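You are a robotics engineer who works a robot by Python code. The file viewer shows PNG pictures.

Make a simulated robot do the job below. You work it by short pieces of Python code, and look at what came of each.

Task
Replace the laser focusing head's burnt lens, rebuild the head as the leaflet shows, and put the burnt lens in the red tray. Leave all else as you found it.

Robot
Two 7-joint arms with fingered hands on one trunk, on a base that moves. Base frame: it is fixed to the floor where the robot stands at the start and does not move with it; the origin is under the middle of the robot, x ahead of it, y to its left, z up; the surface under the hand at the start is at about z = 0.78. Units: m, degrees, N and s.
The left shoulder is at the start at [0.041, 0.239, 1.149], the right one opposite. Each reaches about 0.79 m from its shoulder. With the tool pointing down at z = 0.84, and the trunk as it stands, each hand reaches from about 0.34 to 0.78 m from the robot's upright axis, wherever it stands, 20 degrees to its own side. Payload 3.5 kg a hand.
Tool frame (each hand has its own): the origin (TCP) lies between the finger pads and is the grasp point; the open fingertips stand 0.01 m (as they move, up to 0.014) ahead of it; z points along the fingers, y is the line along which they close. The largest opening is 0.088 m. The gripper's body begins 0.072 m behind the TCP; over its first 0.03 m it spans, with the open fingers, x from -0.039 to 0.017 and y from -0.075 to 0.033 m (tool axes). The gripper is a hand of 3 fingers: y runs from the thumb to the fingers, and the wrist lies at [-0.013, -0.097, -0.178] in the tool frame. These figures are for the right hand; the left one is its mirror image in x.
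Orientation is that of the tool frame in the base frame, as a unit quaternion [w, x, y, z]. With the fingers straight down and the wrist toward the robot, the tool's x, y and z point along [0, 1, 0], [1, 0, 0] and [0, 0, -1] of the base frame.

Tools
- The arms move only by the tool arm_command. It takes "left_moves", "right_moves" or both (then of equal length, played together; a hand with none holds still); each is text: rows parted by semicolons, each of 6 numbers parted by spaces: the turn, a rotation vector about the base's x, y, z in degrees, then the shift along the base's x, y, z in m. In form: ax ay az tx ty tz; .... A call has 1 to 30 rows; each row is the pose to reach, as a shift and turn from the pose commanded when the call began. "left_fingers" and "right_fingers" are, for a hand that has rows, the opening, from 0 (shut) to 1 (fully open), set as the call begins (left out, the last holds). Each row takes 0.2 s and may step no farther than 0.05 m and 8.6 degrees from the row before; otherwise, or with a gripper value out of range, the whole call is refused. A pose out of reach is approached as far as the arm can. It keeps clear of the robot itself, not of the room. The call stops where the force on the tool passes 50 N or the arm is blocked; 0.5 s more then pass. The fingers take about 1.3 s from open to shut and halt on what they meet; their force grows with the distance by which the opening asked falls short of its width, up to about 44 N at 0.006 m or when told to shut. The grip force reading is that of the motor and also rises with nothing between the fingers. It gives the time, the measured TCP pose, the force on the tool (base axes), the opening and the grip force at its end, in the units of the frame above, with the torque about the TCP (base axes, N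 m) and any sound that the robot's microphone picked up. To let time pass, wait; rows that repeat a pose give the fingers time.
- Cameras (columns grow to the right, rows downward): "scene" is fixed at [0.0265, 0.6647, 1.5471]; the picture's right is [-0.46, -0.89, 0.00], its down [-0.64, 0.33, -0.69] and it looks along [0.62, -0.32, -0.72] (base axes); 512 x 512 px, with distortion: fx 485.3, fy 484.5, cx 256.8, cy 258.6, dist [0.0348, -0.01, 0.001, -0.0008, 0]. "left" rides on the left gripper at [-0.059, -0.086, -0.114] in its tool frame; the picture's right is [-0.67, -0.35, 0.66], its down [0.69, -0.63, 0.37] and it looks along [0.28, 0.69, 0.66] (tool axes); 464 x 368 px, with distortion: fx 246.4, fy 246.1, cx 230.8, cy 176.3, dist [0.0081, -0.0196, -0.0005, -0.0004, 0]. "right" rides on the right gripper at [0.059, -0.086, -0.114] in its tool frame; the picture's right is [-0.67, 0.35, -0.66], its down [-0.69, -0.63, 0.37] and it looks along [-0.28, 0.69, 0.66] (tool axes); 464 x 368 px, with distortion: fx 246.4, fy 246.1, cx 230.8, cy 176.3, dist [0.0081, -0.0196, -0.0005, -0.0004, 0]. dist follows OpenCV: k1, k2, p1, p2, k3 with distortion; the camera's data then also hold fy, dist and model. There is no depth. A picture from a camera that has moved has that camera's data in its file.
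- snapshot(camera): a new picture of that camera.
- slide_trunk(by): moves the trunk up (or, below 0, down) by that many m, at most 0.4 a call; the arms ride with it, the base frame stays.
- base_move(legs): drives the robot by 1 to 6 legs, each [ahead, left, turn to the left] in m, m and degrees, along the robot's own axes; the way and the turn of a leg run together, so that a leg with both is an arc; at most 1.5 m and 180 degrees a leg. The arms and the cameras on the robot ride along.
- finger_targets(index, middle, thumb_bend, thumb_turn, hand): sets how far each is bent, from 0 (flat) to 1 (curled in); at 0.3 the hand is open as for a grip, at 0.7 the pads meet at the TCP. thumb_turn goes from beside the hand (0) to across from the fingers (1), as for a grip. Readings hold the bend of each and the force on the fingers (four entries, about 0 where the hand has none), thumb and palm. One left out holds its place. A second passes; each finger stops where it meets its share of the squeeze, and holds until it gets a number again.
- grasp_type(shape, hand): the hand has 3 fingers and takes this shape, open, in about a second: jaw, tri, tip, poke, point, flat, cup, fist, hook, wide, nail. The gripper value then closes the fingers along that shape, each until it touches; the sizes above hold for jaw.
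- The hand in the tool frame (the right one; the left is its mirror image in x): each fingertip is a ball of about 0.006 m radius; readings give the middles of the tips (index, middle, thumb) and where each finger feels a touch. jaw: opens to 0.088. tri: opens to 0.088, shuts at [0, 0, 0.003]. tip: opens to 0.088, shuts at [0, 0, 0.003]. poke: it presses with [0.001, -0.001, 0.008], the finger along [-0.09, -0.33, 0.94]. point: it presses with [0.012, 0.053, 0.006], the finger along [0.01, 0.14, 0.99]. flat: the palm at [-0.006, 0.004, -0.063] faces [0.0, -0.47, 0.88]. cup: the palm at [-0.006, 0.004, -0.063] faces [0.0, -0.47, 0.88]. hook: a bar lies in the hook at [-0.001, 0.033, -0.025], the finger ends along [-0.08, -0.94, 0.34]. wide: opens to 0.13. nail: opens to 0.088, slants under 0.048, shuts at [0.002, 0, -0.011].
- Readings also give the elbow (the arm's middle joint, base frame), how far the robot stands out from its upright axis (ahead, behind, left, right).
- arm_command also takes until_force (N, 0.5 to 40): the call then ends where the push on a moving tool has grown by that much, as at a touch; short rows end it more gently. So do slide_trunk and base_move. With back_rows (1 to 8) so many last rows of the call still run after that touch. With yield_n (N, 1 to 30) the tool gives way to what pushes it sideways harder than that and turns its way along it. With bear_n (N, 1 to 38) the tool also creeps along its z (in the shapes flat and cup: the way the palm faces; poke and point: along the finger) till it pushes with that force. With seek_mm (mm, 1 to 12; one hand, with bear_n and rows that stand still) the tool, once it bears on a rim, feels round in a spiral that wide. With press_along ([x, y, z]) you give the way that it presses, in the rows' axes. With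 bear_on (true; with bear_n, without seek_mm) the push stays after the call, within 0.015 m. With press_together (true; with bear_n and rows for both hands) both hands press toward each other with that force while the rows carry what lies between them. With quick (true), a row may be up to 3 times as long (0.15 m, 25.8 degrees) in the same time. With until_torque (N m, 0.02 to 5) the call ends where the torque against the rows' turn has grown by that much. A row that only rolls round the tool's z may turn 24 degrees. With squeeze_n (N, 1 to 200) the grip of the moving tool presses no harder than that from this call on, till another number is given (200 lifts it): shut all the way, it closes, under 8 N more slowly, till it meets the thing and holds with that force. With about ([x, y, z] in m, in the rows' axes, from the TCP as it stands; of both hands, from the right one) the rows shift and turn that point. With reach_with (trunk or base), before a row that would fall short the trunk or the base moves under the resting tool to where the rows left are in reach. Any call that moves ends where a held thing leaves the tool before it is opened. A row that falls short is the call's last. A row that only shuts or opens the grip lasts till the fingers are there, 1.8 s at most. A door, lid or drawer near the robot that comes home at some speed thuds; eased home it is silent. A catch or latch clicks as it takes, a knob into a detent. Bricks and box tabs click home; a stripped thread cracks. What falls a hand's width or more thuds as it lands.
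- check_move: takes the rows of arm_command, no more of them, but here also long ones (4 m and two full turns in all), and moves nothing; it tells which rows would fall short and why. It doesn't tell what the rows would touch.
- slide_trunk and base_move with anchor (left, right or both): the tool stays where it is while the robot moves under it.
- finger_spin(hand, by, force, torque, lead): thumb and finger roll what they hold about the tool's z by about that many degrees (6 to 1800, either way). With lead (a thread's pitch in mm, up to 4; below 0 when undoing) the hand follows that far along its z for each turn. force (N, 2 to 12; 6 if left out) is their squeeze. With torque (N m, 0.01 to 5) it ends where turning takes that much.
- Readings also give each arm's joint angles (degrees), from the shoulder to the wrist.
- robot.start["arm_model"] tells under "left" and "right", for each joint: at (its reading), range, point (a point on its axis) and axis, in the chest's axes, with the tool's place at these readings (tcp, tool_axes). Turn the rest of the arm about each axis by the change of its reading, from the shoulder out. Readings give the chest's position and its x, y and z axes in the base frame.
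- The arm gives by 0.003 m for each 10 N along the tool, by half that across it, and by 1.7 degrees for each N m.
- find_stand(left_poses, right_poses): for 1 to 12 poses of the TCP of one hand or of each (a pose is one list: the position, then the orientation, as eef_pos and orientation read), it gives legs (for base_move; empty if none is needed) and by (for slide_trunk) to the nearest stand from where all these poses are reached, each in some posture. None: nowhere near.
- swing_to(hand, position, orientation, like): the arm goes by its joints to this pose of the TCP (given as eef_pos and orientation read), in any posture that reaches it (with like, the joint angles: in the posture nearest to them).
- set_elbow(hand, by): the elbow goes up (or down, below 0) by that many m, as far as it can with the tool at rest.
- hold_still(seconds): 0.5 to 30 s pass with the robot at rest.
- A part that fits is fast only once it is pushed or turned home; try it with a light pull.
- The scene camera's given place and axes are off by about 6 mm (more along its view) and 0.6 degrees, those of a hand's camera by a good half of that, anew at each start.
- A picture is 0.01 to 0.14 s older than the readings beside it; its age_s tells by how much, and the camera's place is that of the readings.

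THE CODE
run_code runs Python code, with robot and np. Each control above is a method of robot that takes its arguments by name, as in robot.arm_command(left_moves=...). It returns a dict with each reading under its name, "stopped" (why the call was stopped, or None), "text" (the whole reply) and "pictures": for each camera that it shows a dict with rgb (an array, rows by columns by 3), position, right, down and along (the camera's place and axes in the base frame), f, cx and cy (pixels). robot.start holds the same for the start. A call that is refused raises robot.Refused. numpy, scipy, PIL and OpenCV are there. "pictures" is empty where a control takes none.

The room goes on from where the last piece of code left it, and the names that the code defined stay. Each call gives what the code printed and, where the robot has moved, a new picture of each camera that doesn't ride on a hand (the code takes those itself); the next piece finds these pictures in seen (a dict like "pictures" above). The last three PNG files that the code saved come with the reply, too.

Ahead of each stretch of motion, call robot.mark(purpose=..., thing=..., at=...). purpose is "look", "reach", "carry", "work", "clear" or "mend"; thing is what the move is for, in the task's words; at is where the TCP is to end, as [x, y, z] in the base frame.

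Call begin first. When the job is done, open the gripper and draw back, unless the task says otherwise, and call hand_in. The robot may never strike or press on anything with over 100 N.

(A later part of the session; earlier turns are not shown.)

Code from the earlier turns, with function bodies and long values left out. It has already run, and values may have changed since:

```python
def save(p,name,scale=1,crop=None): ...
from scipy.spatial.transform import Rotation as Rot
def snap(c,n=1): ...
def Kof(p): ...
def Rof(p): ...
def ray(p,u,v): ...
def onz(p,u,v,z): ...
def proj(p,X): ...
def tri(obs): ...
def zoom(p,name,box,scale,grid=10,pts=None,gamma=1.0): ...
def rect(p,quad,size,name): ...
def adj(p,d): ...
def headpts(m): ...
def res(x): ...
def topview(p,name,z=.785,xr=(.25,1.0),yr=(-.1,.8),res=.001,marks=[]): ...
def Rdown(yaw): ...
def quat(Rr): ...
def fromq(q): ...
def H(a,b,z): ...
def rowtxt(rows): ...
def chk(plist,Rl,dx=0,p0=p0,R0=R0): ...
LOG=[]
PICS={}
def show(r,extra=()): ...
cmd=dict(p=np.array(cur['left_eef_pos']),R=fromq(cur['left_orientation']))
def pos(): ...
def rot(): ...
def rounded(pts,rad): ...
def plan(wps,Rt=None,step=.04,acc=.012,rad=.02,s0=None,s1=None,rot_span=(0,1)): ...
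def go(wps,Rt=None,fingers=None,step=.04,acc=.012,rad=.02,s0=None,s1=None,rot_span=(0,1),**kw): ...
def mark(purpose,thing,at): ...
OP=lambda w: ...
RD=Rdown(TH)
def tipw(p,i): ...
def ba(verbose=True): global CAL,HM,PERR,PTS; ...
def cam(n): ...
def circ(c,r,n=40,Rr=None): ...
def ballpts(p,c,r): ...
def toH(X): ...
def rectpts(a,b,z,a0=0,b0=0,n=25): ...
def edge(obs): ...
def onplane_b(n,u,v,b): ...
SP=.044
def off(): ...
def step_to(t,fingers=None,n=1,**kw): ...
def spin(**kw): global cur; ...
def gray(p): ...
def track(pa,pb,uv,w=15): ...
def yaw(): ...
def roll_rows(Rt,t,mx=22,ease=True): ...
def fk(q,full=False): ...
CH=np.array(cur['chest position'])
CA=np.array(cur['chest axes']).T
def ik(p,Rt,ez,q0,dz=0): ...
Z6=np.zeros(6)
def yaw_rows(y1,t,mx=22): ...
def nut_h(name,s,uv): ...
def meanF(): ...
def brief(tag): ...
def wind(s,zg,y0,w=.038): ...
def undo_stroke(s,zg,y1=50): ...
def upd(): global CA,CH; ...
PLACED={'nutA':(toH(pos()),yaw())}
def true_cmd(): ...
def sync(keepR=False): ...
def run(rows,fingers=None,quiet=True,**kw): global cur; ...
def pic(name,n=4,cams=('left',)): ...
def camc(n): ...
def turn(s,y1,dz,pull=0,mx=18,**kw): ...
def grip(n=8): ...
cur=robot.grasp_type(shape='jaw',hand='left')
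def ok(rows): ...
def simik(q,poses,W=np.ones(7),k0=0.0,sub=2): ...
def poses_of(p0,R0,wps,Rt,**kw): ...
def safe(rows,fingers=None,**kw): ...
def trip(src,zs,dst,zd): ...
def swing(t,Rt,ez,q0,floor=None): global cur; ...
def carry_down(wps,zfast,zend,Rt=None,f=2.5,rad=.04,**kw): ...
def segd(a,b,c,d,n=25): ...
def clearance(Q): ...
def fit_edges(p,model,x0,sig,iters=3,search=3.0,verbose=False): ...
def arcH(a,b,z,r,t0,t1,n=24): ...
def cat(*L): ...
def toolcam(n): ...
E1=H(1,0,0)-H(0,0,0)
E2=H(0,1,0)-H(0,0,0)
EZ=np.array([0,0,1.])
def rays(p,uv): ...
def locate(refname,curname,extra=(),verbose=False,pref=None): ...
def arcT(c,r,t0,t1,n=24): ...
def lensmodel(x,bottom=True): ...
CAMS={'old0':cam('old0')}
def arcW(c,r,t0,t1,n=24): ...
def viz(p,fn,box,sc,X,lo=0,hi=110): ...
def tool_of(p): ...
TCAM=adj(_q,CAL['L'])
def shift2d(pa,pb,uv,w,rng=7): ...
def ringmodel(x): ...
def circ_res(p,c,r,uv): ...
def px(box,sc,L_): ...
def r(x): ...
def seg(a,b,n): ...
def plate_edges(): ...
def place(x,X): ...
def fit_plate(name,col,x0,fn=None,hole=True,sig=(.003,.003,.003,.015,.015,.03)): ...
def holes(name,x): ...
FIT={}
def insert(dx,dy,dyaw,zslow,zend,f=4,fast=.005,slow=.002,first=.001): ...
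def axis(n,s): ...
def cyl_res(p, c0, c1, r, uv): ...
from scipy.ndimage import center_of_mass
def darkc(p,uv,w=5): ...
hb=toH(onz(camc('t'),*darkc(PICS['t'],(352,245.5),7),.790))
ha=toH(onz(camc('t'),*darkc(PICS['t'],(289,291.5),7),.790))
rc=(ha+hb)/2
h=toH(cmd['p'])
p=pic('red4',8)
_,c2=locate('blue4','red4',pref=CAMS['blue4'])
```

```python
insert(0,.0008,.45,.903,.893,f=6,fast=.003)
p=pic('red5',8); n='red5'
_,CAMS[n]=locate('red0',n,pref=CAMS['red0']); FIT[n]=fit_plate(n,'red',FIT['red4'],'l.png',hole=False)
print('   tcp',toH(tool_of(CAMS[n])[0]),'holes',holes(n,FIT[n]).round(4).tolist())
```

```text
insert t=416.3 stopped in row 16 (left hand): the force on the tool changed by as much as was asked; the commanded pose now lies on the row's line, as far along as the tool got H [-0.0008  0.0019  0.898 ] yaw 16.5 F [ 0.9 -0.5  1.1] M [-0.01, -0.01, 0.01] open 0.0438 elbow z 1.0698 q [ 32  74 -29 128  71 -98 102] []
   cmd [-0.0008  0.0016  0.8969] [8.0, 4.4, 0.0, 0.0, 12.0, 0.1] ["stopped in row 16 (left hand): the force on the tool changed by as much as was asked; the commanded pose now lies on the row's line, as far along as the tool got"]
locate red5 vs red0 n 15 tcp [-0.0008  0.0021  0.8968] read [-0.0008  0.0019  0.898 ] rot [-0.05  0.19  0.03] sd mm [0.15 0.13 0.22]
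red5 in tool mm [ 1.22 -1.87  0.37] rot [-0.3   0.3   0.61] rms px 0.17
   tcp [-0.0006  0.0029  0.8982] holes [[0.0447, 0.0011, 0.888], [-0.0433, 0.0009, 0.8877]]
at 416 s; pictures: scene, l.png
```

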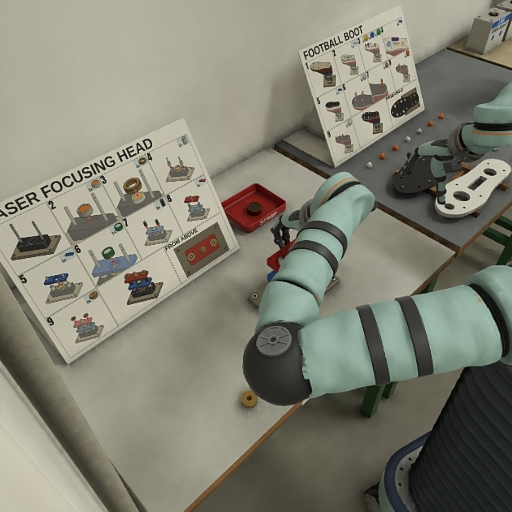

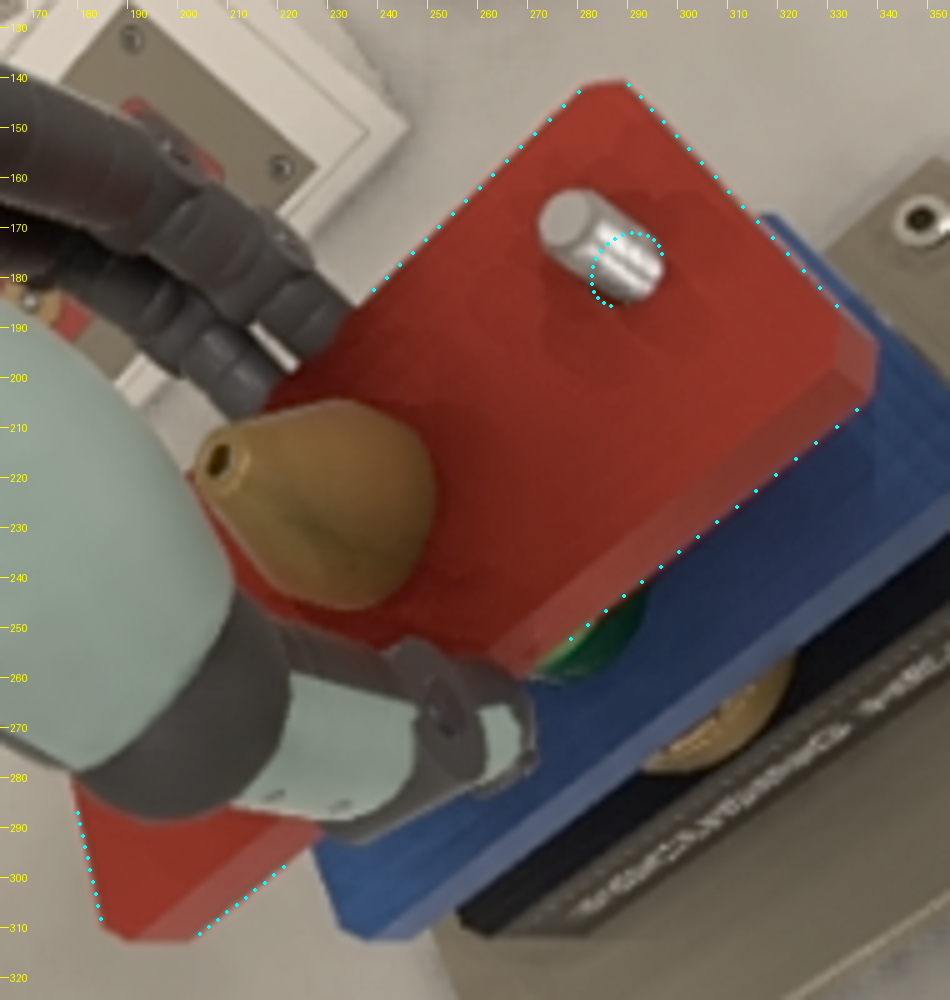

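```python
mark('clear','red plate',H(0,0,.95))
run([Z6],fingers=OP(.064))
a,b,zz=PLACED['nutB'][0]; h=toH(cmd['p']); b-=.0005
mark('reach','right nut',H(a,b,.792))
wps=[H(h[0],h[1],.952),H(.11,-.035,.94),H(a,b,.85),H(a,b,.792)]
upd(); Q=simik(cur['left_joint angles'],poses_of(cmd['p'],cmd['R'],wps,RD,rad=[.025,.05,.04])); print(Q.min(0).round(0),Q.max(0).round(0))
rows=plan(wps,RD,rad=[.025,.05,.04],s0=.008,s1=.003,acc=.01)
safe(rows[:3]); 
rows=plan(wps[1:],RD,rad=[.05,.04],s0=.02,s1=.003,acc=.01) if toH(cmd['p'])[2]>.935 else None
print(toH(cmd['p']))
```

```text
[ -36.   55.  -29.  128.   51. -100.   54.] [ 36.  94.  27. 135.  81. -62. 103.]
[ 0.0067 -0.0009  0.9463]
at 419 s; pictures: scene
```

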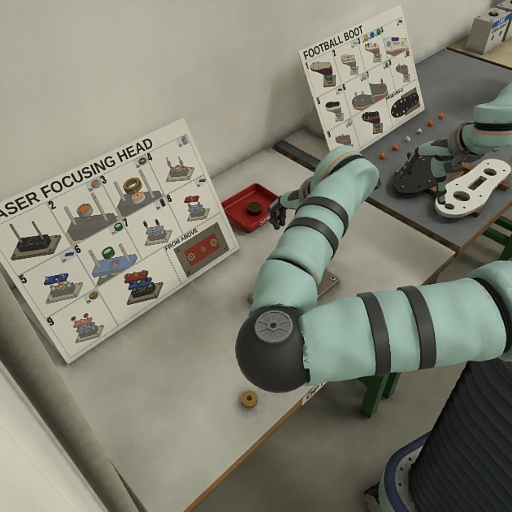

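```python
safe(plan(wps[1:],RD,rad=[.05,.04],s0=.012,s1=.003,acc=.01),fingers=OP(.044)); brief('at nut')
p=pic('nutB1',6,('left','scene'))
def nut_fit(name,x0,fn=None,zfix=None):
    # the nut's top face: hole centre from the dark blob, rim overlay for checking
    p=PICS[name]; uv=darkc(p,proj(TCAM,x0)[0],9); o,d=ray(TCAM,*uv); c=o+d*((x0[2] if zfix is None else zfix)-o[2])/d[2]
    if fn: zoom(p,fn,(200,180,290,270),11,gamma=.6,pts=proj(TCAM,np.vstack([circ(c,.0138),circ(c,.0042,16),circ(c+[0,0,.009],.014)[16:30]])))
    print(name,'hole px',uv.round(1),'centre in tool mm',(c*1e3).round(2)); return c
nut_fit('nutB1',[0,0,-.0015],'s.png')
zoom(PICS['nutB1_scene'],'l.png',(240,215,350,335),9,gamma=.7)
```

```text
at nut t=421.3 None H [ 0.1803 -0.1166  0.7915] yaw 16.3 F [0.2 0.5 0.1] M [-0.03, -0.02, -0.01] open 0.0441 elbow z 1.2187 q [ 12 110 -64 131   2 -42 134] []
nutB1 hole px [235.2 218.6] centre in tool mm [-1.41  1.81 -1.5 ]
at 421 s; pictures: scene, s.png, l.png
```

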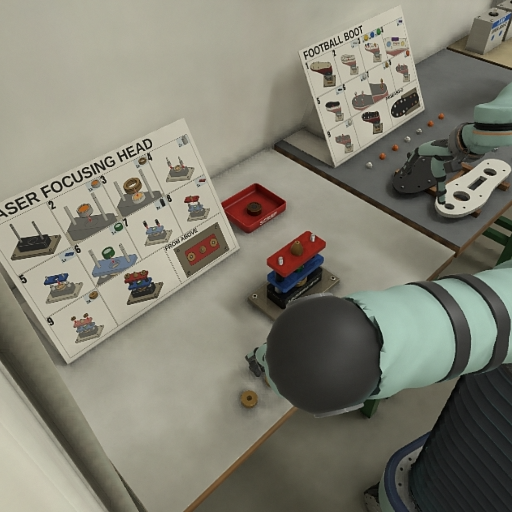

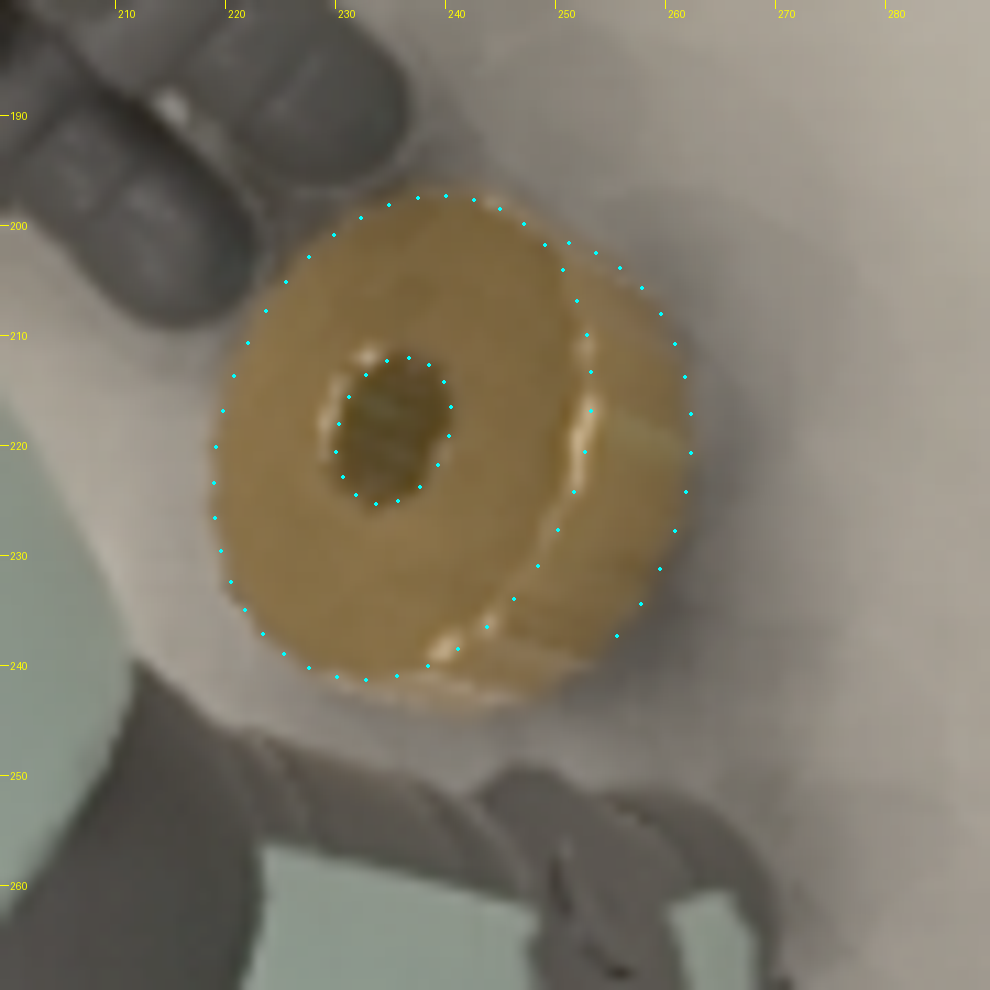

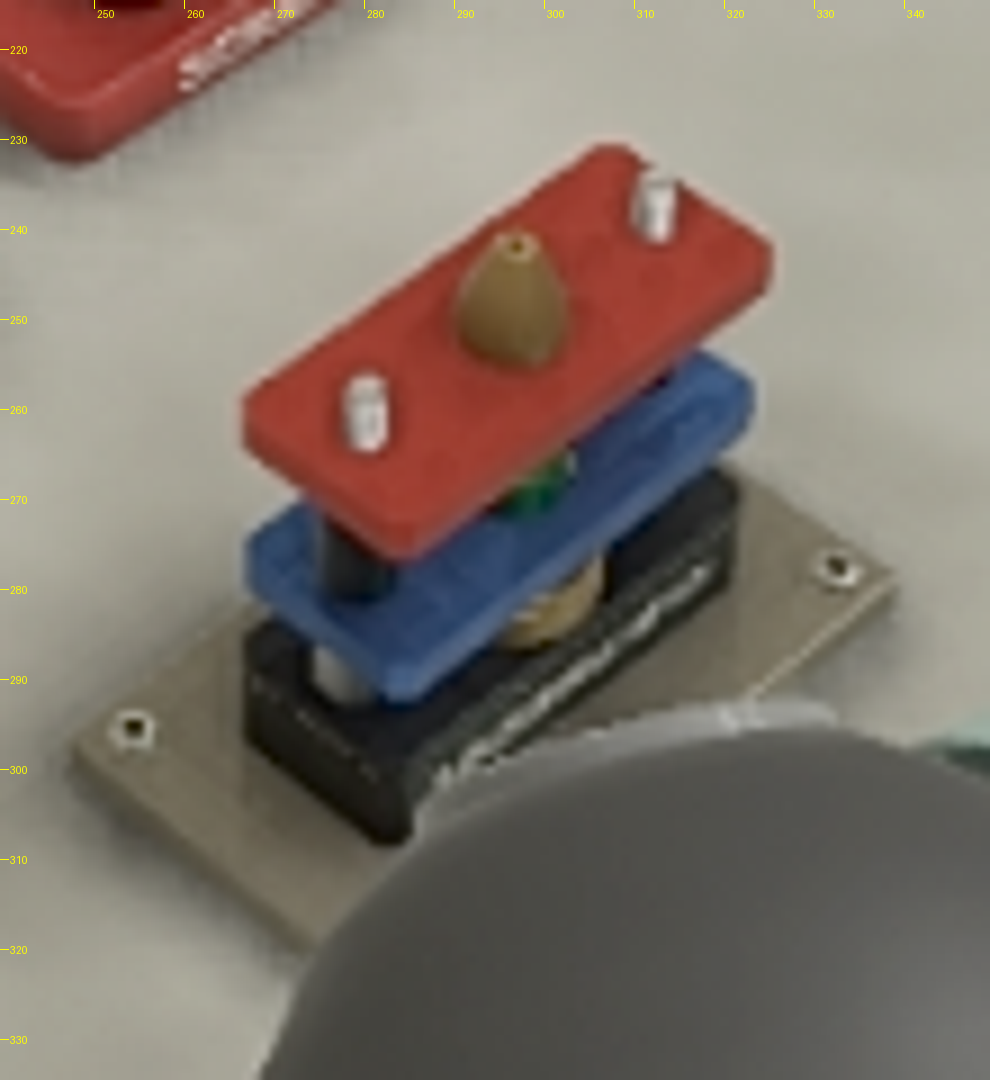

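```python
run([np.r_[0,0,0,-E1*.0021+E2*.002]],fingers=OP(.038))
grip(8); brief('grip'); print(cur['left_fingertips'],cur['left_finger forces'])
p=pic('nutB2',6); nut_fit('nutB2',[0,0,-.002],'s.png')
upd(); h=toH(cmd['p']); qa=np.array(cur['left_joint angles'])
for wps in ([H(h[0],h[1],.85),H(.11,-.035,.945),H(-SP,0,.955),H(-SP,0,.932)],[H(h[0],h[1],.83),H(.05,-.075,.945),H(-SP,0,.955),H(-SP,0,.932)]):
    Q=simik(qa,poses_of(cmd['p'],cmd['R'],wps,RD,rad=[.04,.05,.018],s0=.008,s1=.003,acc=.01)); print(Q.min(0).round(0),Q.max(0).round(0),Q[-1].round(0))
q=qa.copy(); T,RT=fk(q); pt=CH+CA@T; Rt=Rot.from_matrix(CA@RT)
for ez in np.arange(1.21,1.03,-.02):
    q,c=ik(pt,Rt,ez,q); print(round(ez,3),q.round(0),c<1e-6)
```

```text
grip t=423.2 None H [ 0.1779 -0.1134  0.7929] yaw 16.3 F [0.26 0.03 0.26] M [0.01, 0.0, -0.01] open 0.0221 elbow z 1.2166 q [ 13 110 -64 131   4 -42 133] []
[[-0.0055, 0.0165, 0.0046], [0.0089, 0.0168, 0.0029], [0.0001, -0.0189, 0.0012]] [4.0, 1.3, 0.0, 0.1, 5.3, 0.0]
nutB2 hole px [233.6 224.1] centre in tool mm [ 0.95 -0.8  -2.  ]
[   3.   66. -166.  129.    3.  -57.  100.] [152. 126. -13. 155.  67. -36. 137.] [ 136.   66. -151.  129.   58.  -51.  137.]
[  13.   73.  -64.  129.    3. -107.  109.] [ 50. 120. -30. 146.  83. -41. 133.] [  48.   73.  -40.  129.   78. -106.  112.]
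1.21 [-35. 107. -13. 129.   8. -42. 127.] True
1.19 [-42. 100.  -2. 128.  16. -42. 115.] True
1.17 [-42.  94.   2. 128.  22. -43. 104.] True
1.15 [-42.  88.   4. 128.  27. -44.  95.] True
1.13 [-40.  83.   6. 128.  32. -46.  87.] True
1.11 [-39.  78.   8. 128.  36. -49.  80.] True
1.09 [-38.  73.   9. 128.  40. -51.  74.] True
1.07 [-37.  68.  11. 128.  43. -54.  69.] True
1.05 [-35.  63.  13. 129.  46. -57.  63.] True
at 423 s; pictures: scene, s.png
```

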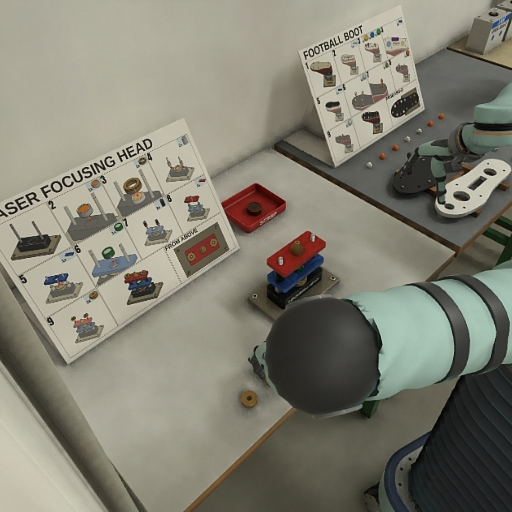

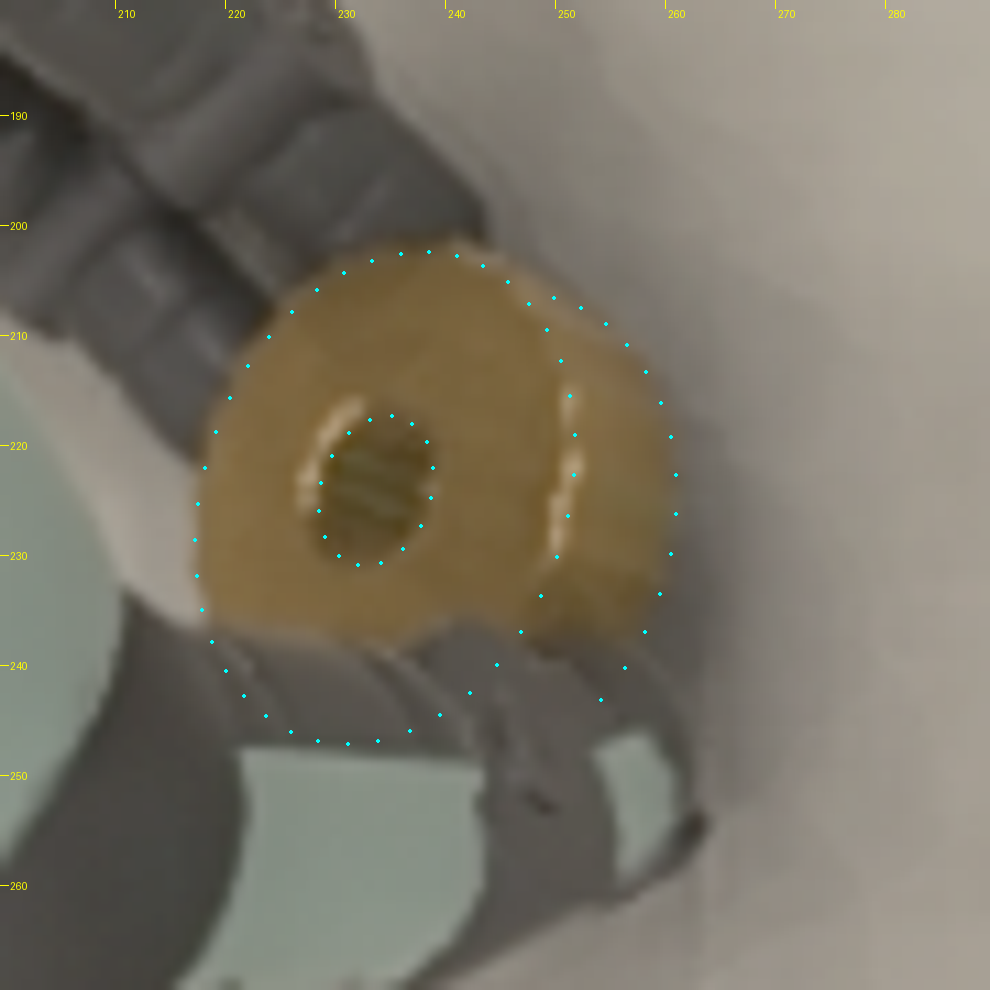

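```python
for ez in (1.06,1.03,1.0):
    q,c=ik(H(h[0],h[1],.80),RD,ez,np.array([-35,63,13,129,46,-57,63.]))
    for mid in ((.11,-.035,.945),(.09,-.06,.945)):
        wps=[H(h[0],h[1],.84),H(*mid),H(-SP,0,.955),H(-SP,0,.932)]
        Q=simik(q,poses_of(H(h[0],h[1],.80),RD,wps,RD,rad=[.03,.05,.018],s0=.008,s1=.003,acc=.01)); 
        qq=Q[-1]; Y=simik(qq,[(H(-SP,0,.917),Rdown(y)) for y in [16]+list(range(0,-121,-15))+list(range(-105,46,15))])
        print(ez,mid,Q.min(0).round(0),Q.max(0).round(0),'| strokes',Y.min(0).round(0),Y.max(0).round(0))
for mid in ((.07,-.06,.945),(.06,-.05,.945),(.075,-.045,.94)):
  for z1 in (.81,.83):
    wps=[H(h[0],h[1],z1),H(*mid),H(-SP,0,.955),H(-SP,0,.932)]
    Q=simik(qa,poses_of(cmd['p'],cmd['R'],wps,RD,rad=[.02,.05,.018],s0=.008,s1=.003,acc=.01)); print(mid,z1,Q.min(0).round(0),Q.max(0).round(0),Q[-1].round(0))
```

```text
1.06 (0.11, -0.035, 0.945) [-43.  65.   8. 122.  46. -71.  64.] [-12. 151.  32. 134.  72. -48. 127.] | strokes [-57. 143.  12.  74. -14. -65.  18.] [-38. 166.  37. 122.  92.  87. 149.]
1.06 (0.09, -0.06, 0.945) [-49.  65.  10. 122.  46. -75.  64.] [-13. 146.  41. 138.  74. -55. 123.] | strokes [-54. 139.  -5.  74.  -3. -55.   9.] [-29. 211.  41. 123. 180.  90. 123.]
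1.03 (0.11, -0.035, 0.945) [ -36.   58.  -34.  129.   50. -111.   58.] [ 45.  93.  24. 134.  83. -61. 110.] | strokes [  33.   61.  -51.   85.   76. -137.  -43.] [ 60.  77. -22. 129. 153. -70. 158.]
1.03 (0.09, -0.06, 0.945) [ -36.   58.  -34.  129.   50. -111.   58.] [ 45.  92.  23. 138.  83. -61. 111.] | strokes [  33.   61.  -51.   85.   76. -137.  -43.] [ 59.  77. -21. 129. 153. -71. 158.]
1.0 (0.11, -0.035, 0.945) [ -32.   51.  -31.  128.   53. -114.   52.] [ 43.  83.  24. 135.  83. -67. 110.] | strokes [  31.   59.  -48.   85.   76. -140.  -41.] [ 58.  73. -17. 129. 153. -75. 159.]
1.0 (0.09, -0.06, 0.945) [ -32.   51.  -30.  128.   53. -115.   52.] [ 43.  83.  24. 139.  83. -67. 110.] | strokes [  31.   59.  -48.   85.   77. -140.  -41.] [ 57.  73. -17. 129. 153. -76. 159.]
(0.07, -0.06, 0.945) 0.81 [  13.   74.  -64.  129.    3. -106.  105.] [ 51. 118. -32. 143.  82. -41. 133.] [  49.   74.  -41.  129.   78. -105.  112.]
(0.07, -0.06, 0.945) 0.83 [  13.   72.  -64.  129.    3. -108.  105.] [ 49. 121. -26. 143.  83. -39. 133.] [  47.   72.  -39.  129.   79. -107.  112.]
(0.06, -0.05, 0.945) 0.81 [  13.   74.  -64.  130.    3. -105.  105.] [ 52. 116. -35. 142.  82. -41. 133.] [  51.   74.  -43.  130.   78. -104.  112.]
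(0.06, -0.05, 0.945) 0.83 [  13.   73.  -64.  129.    3. -107.  105.] [ 50. 119. -30. 142.  82. -40. 133.] [  48.   73.  -40.  129.   78. -106.  112.]
(0.075, -0.045, 0.94) 0.81 [  13.   74.  -64.  130.    3. -105.  103.] [ 52. 117. -34. 140.  82. -41. 133.] [  50.   74.  -43.  130.   78. -104.  112.]
(0.075, -0.045, 0.94) 0.83 [  13.   73.  -64.  129.    3. -107.  103.] [ 50. 120. -29. 140.  82. -39. 133.] [  48.   73.  -40.  129.   78. -106.  112.]
at 423 s; pictures: none, as the robot has not moved
```

```python
mark('carry','right nut',H(-SP,0,.916))
tb=(-.045,.0007)
safe(plan([H(h[0],h[1],.82),H(.075,-.045,.942),H(*tb,.955),H(*tb,.9285)],RD,rad=[.02,.05,.018],s0=.008,s1=.003,acc=.01)); brief('hover')
n='nutB3'; p=pic(n,8); _,CAMS[n]=locate('red5',n,pref=CAMS['red5'],extra=[((0,0,.9222),EZ,6)]); c=nut_fit(n,[.001,-.001,-.002],'s.png')
tp,tR=tool_of(CAMS[n]); print('tcp',toH(tp),'nut bottom',toH(tp+tR.apply(c+[0,0,.014])))
X2=np.vstack([circ(H(-SP,.0006,z),r,24) for z,r in ((.912,.0033),(.898,.004))])
zoom(p,'l.png',(200,180,300,270),10,gamma=.6,pts=proj(CAMS[n],X2))
```

```text
hover t=426.1 None H [-0.0453  0.0014  0.9294] yaw 16.3 F [ 0.5 -0.7 -1.2] M [-0.02, 0.0, 0.01] open 0.0193 elbow z 1.0942 q [  49   73  -42  129   78 -105  112] []
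locate nutB3 vs red5 n 10 tcp [-0.0461  0.0019  0.9293] read [-0.0453  0.0014  0.9294] rot [ 0.1  -0.01  0.05] sd mm [0.33 0.4  0.46]
nutB3 hole px [232.9 223.8] centre in tool mm [ 1.33 -0.26 -2.  ]
tcp [-0.0457  0.0021  0.929 ] nut bottom [-0.0444  0.0019  0.917 ]
at 426 s; pictures: scene, s.png, l.png
```

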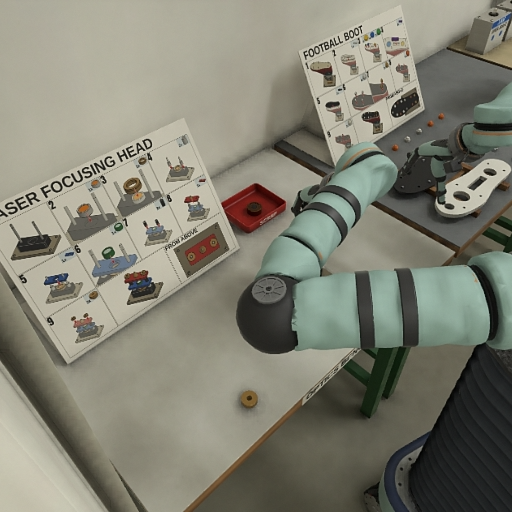

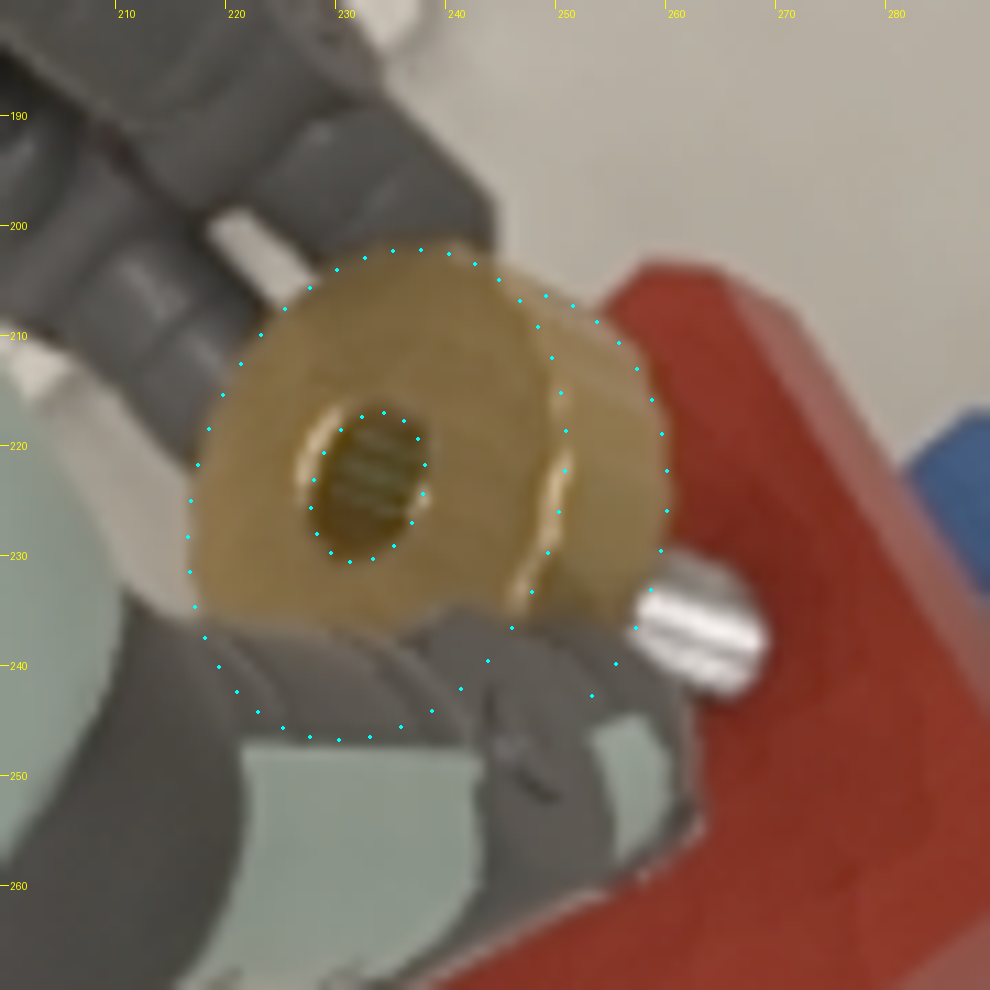

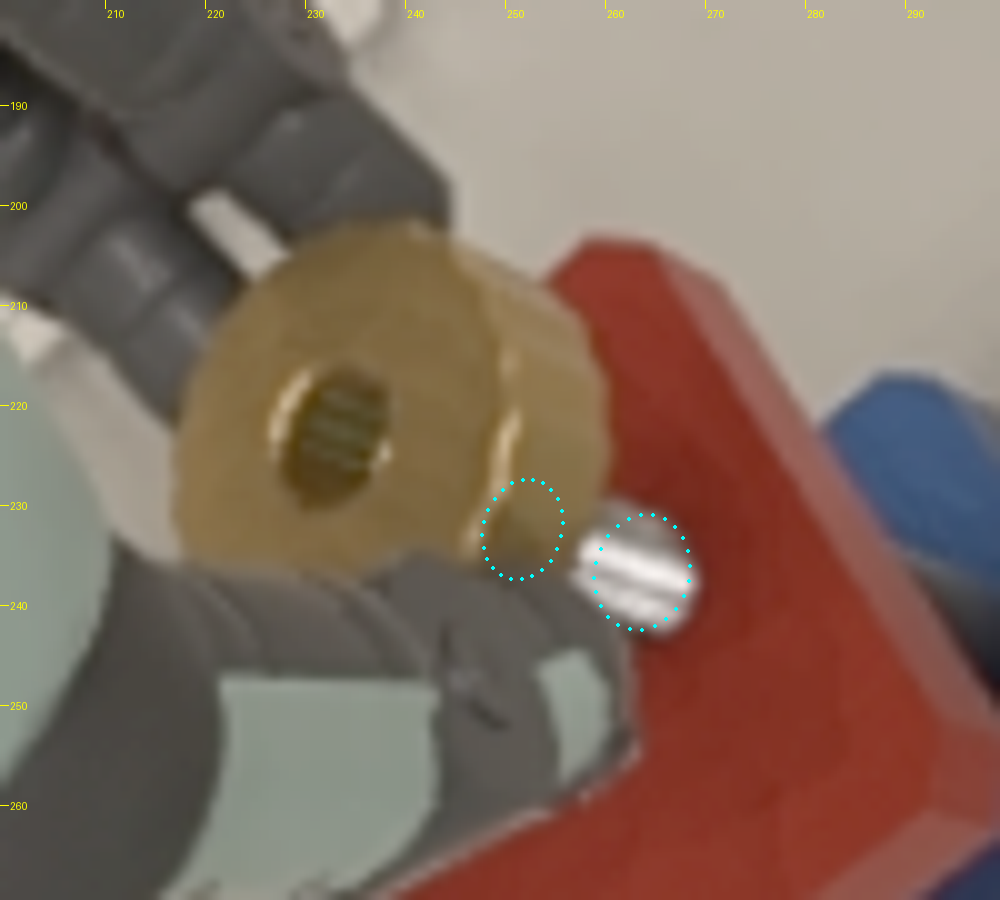

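```python
insert(.0003,-.0012,0,.90,.910,f=3,slow=.002)
n='nutB4'; p=pic(n,8); _,CAMS[n]=locate('nutB3',n,pref=CAMS['nutB3']); c=nut_fit(n,[.001,-.001,-.0023],'s.png')
tp,tR=tool_of(CAMS[n]); print('tcp',toH(tp),'nut top',toH(tp+tR.apply(c)))
```

```text
insert t=428.5 stopped in row 9 (left hand): the force on the tool changed by as much as was asked; the commanded pose now lies on the row's line, as far along as the tool got H [-0.0432 -0.0015  0.9129] yaw 16.3 F [ 1.5 -2.1 -0.8] M [0.02, -0.03, -0.01] open 0.0198 elbow z 1.0851 q [  47   72  -42  129   74 -103  112] []
   cmd [-0.0447 -0.0003  0.9144] [5.7, 2.0, 0.1, 0.0, 5.5, 0.0] ["stopped in row 9 (left hand): the force on the tool changed by as much as was asked; the commanded pose now lies on the row's line, as far along as the tool got"]
locate nutB4 vs nutB3 n 12 tcp [-0.0439 -0.0019  0.9119] read [-0.0432 -0.0015  0.9129] rot [ 0.09 -0.07  0.08] sd mm [0.16 0.32 0.25]
nutB4 hole px [233.8 223.2] centre in tool mm [ 0.43 -0.61 -2.3 ]
tcp [-0.0444  0.0008  0.9141] nut top [-0.044   0.0002  0.9164]
at 428 s; pictures: scene, s.png
```

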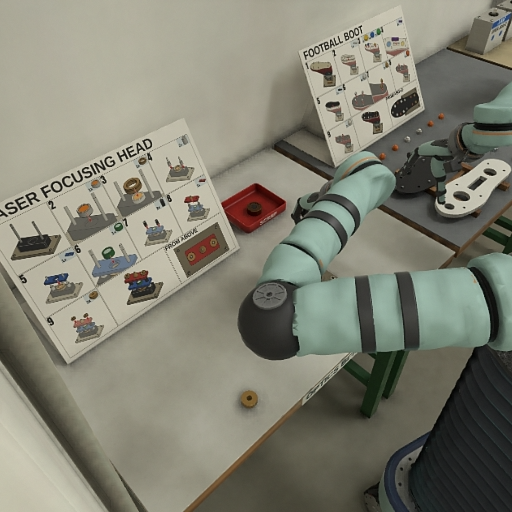

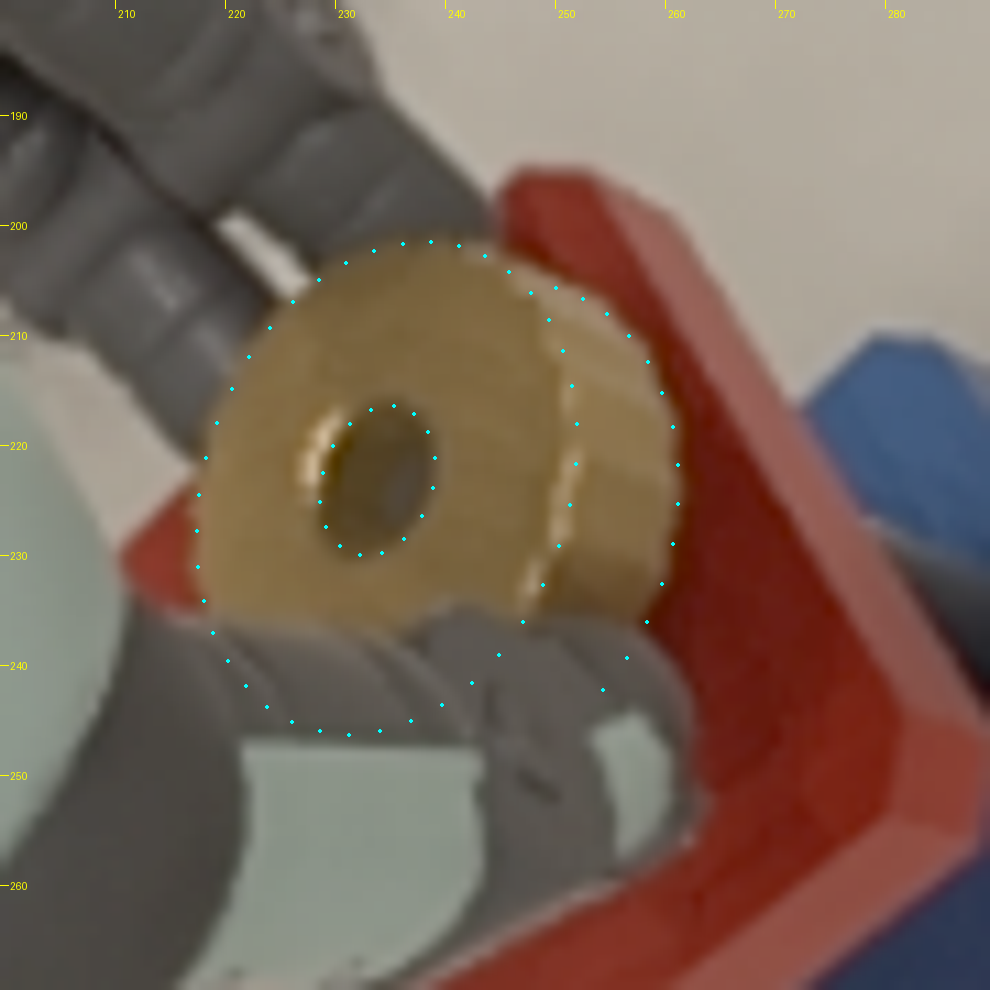

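```python
AX={-1:(-.044,-.0002),1:(.044,0.)}
def tight(s,y1,dz,offs=(0,0),mx=18,tq=.15,tail=0):
    t=H(*AX[s],cmd['p'][2]+dz)-Rdown(y1).apply([offs[0],offs[1],0])
    rows=yaw_rows(y1,t,mx=mx); rows+=[rows[-1]]*tail
    safe(rows,until_torque=tq); brief('tight'); print('    ',cur['left_finger forces'],LOG[-1].split('chest axes')[1].split('\n')[1:])
mark('work','right nut',H(-SP,0,.911))
tight(-1,-114,-.0014,offs=(.0004,-.0006),mx=15,tail=2)
n='nutB5'; p=pic(n,6); c=nut_fit(n,[.001,-.001,-.0023],'s.png')
```

```text
tight t=430.9 None H [-0.0444 -0.001   0.9138] yaw -114.0 F [-1.99  0.06 -0.09] M [-0.01, 0.0, 0.03] open 0.0203 elbow z 1.0803 q [  55   65  -41   88  149 -110  -48] []
     [5.5, 3.4, 0.0, 0.0, 7.2, 0.1] []
nutB5 hole px [232.9 223.3] centre in tool mm [ 1.01 -0.26 -2.3 ]
at 431 s; pictures: scene, s.png
```

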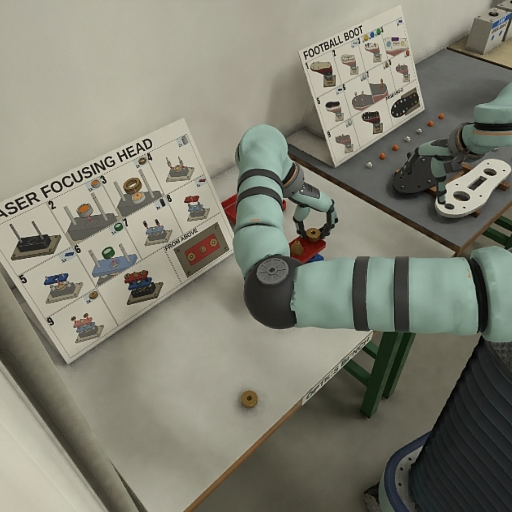

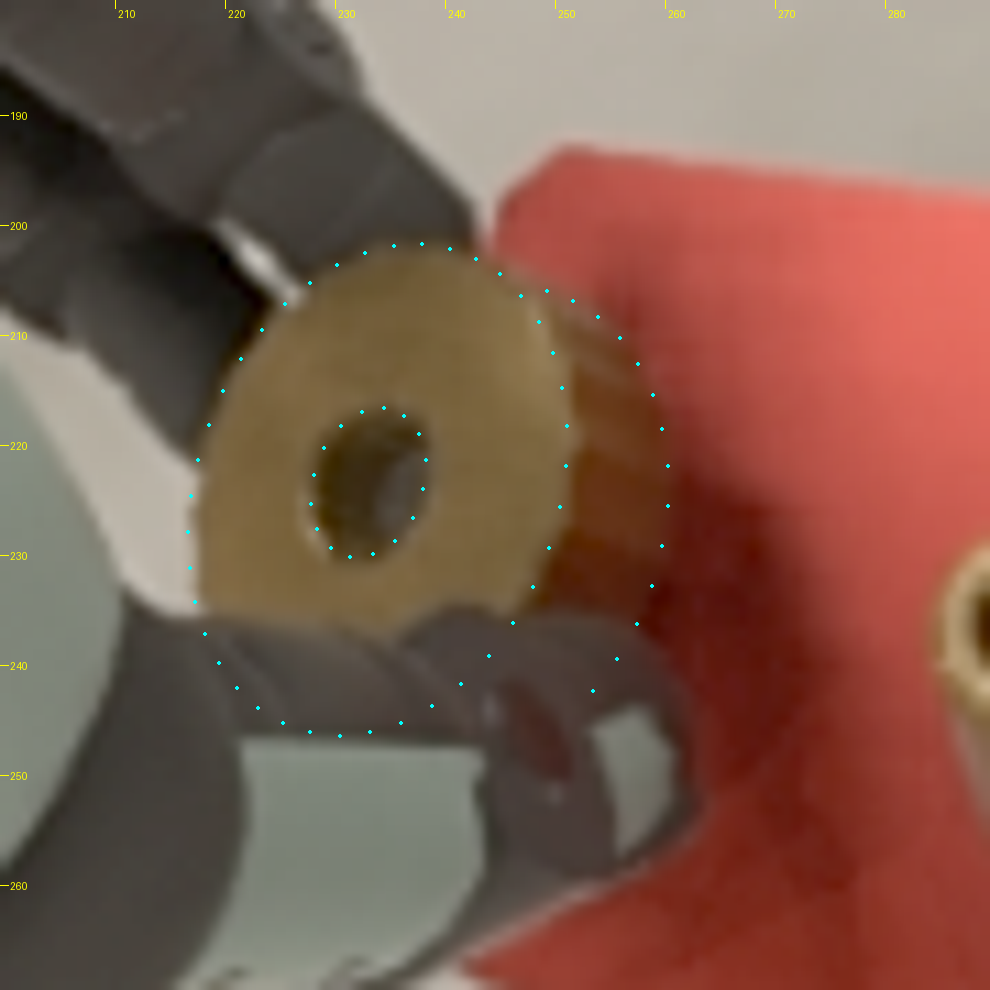

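```python
import inspect
print(cmd, yaw(), pos())
```

```text
{'p': array([0.5702, 0.2722, 0.913 ]), 'R': Rotation.from_matrix(array([[ 0.9135, -0.4067,  0.    ],
                            [-0.4067, -0.9135, -0.    ],
                            [ 0.    ,  0.    , -1.    ]]))} -114.01291594164405 [0.5702 0.272  0.9138]
at 431 s; pictures: none, as the robot has not moved
```

```python
pic('tB0',2,('left','scene'))
zoom(PICS['tB0_scene'],'a.png',(240,215,350,335),8)
zoom(PICS['tB0'],'b.png',(0,0,464,368),2)
brief('now')
```

```text
now t=430.9 None H [-0.0444 -0.001   0.9138] yaw -114.0 F [-1.99  0.06 -0.09] M [-0.01, 0.0, 0.03] open 0.0203 elbow z 1.0803 q [  55   65  -41   88  149 -110  -48] []
at 431 s; pictures: a.png, b.png
```

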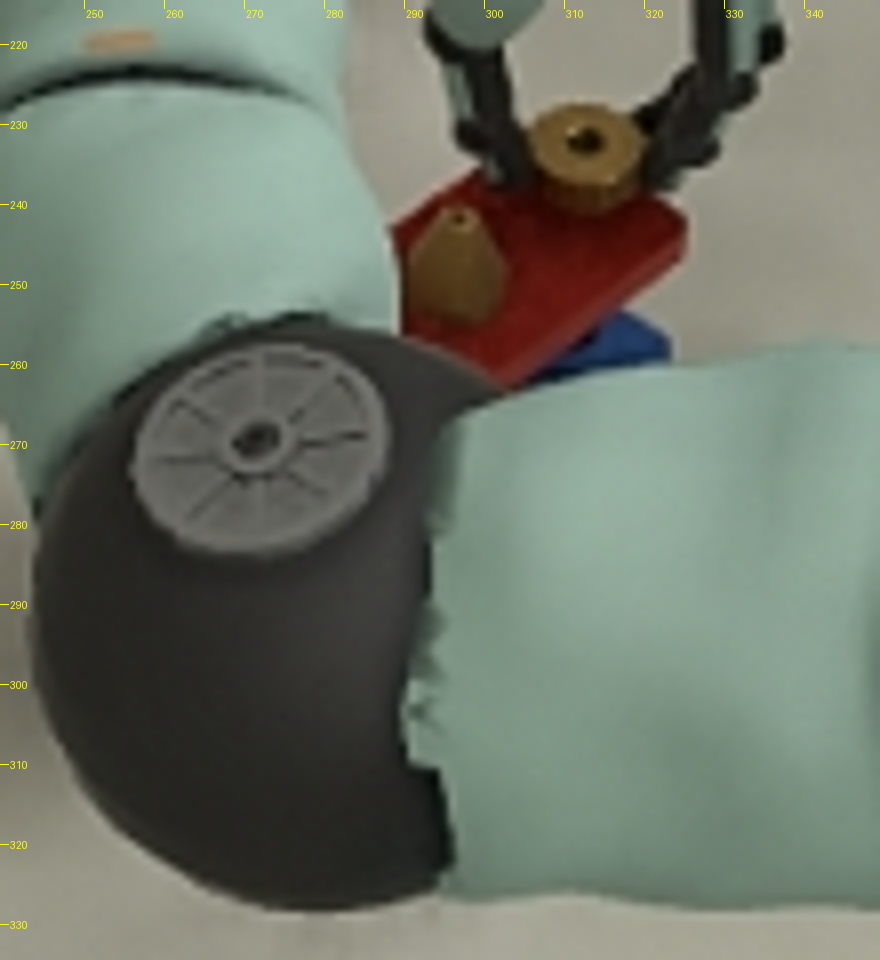

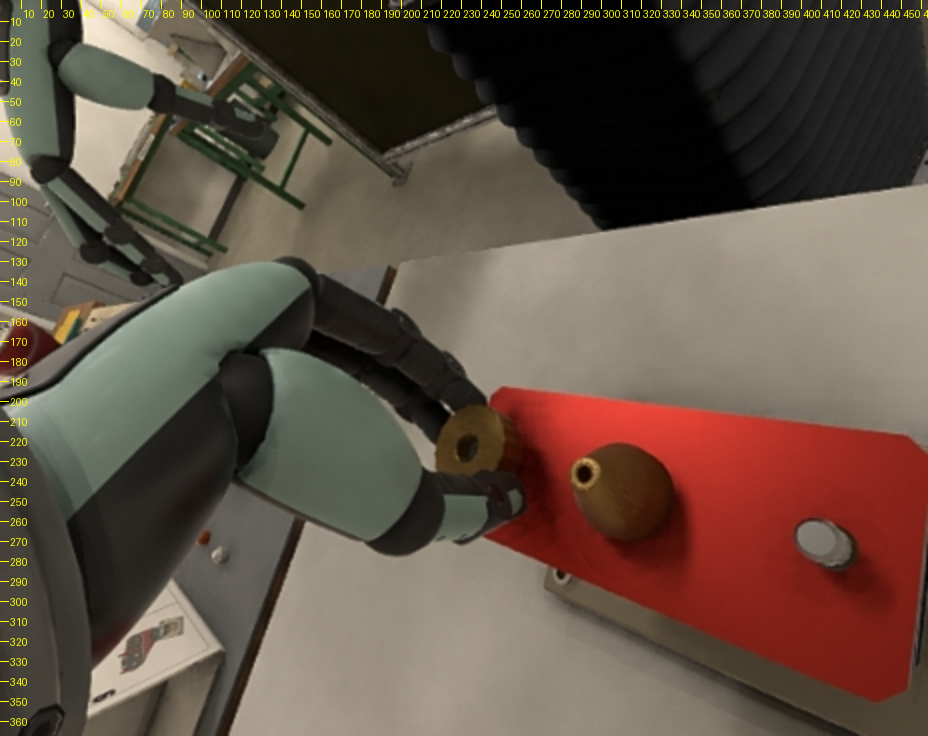

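```python
mark('work','right knurled nut',H(-SP,0,.9125))
wind(-1,.9128,46); pic('tB1w',2)
grip(8); brief('grip'); print(cur['left_finger forces'])
tight(-1,-114,-.00055); pic('tB1',2,('left','scene'))
zoom(PICS['tB1_scene'],'a.png',(280,205,340,265),12)
zoom(PICS['tB1w'],'b.png',(170,150,330,290),6,gamma=.7)
zoom(PICS['tB1'],'c.png',(170,150,330,290),6,gamma=.7)
```

```text
wind t=435.0 None H [-0.0445  0.001   0.9127] yaw 46.0 F [ 0.3  1.  -0.3] M [0.01, 0.03, 0.0] open 0.0359 elbow z 1.09 q [  60   66  -55  124   94 -134  159] []
grip t=436.4 None H [-0.0447  0.0006  0.9125] yaw 45.8 F [0.09 0.1  0.05] M [0.01, 0.02, -0.03] open 0.0215 elbow z 1.09 q [  60   66  -55  124   94 -134  159] []
[5.1, 1.5, 0.1, 0.1, 6.1, 0.0]
tight t=438.9 None H [-0.043  -0.0009  0.9123] yaw -113.7 F [-3.6 -0.5 -0.3] M [-0.04, 0.01, 0.06] open 0.021 elbow z 1.0802 q [  55   65  -41   88  149 -109  -49] []
     [7.8, 3.2, 0.0, 0.0, 7.8, 0.0] []
at 439 s; pictures: scene, a.png, b.png, c.png
```

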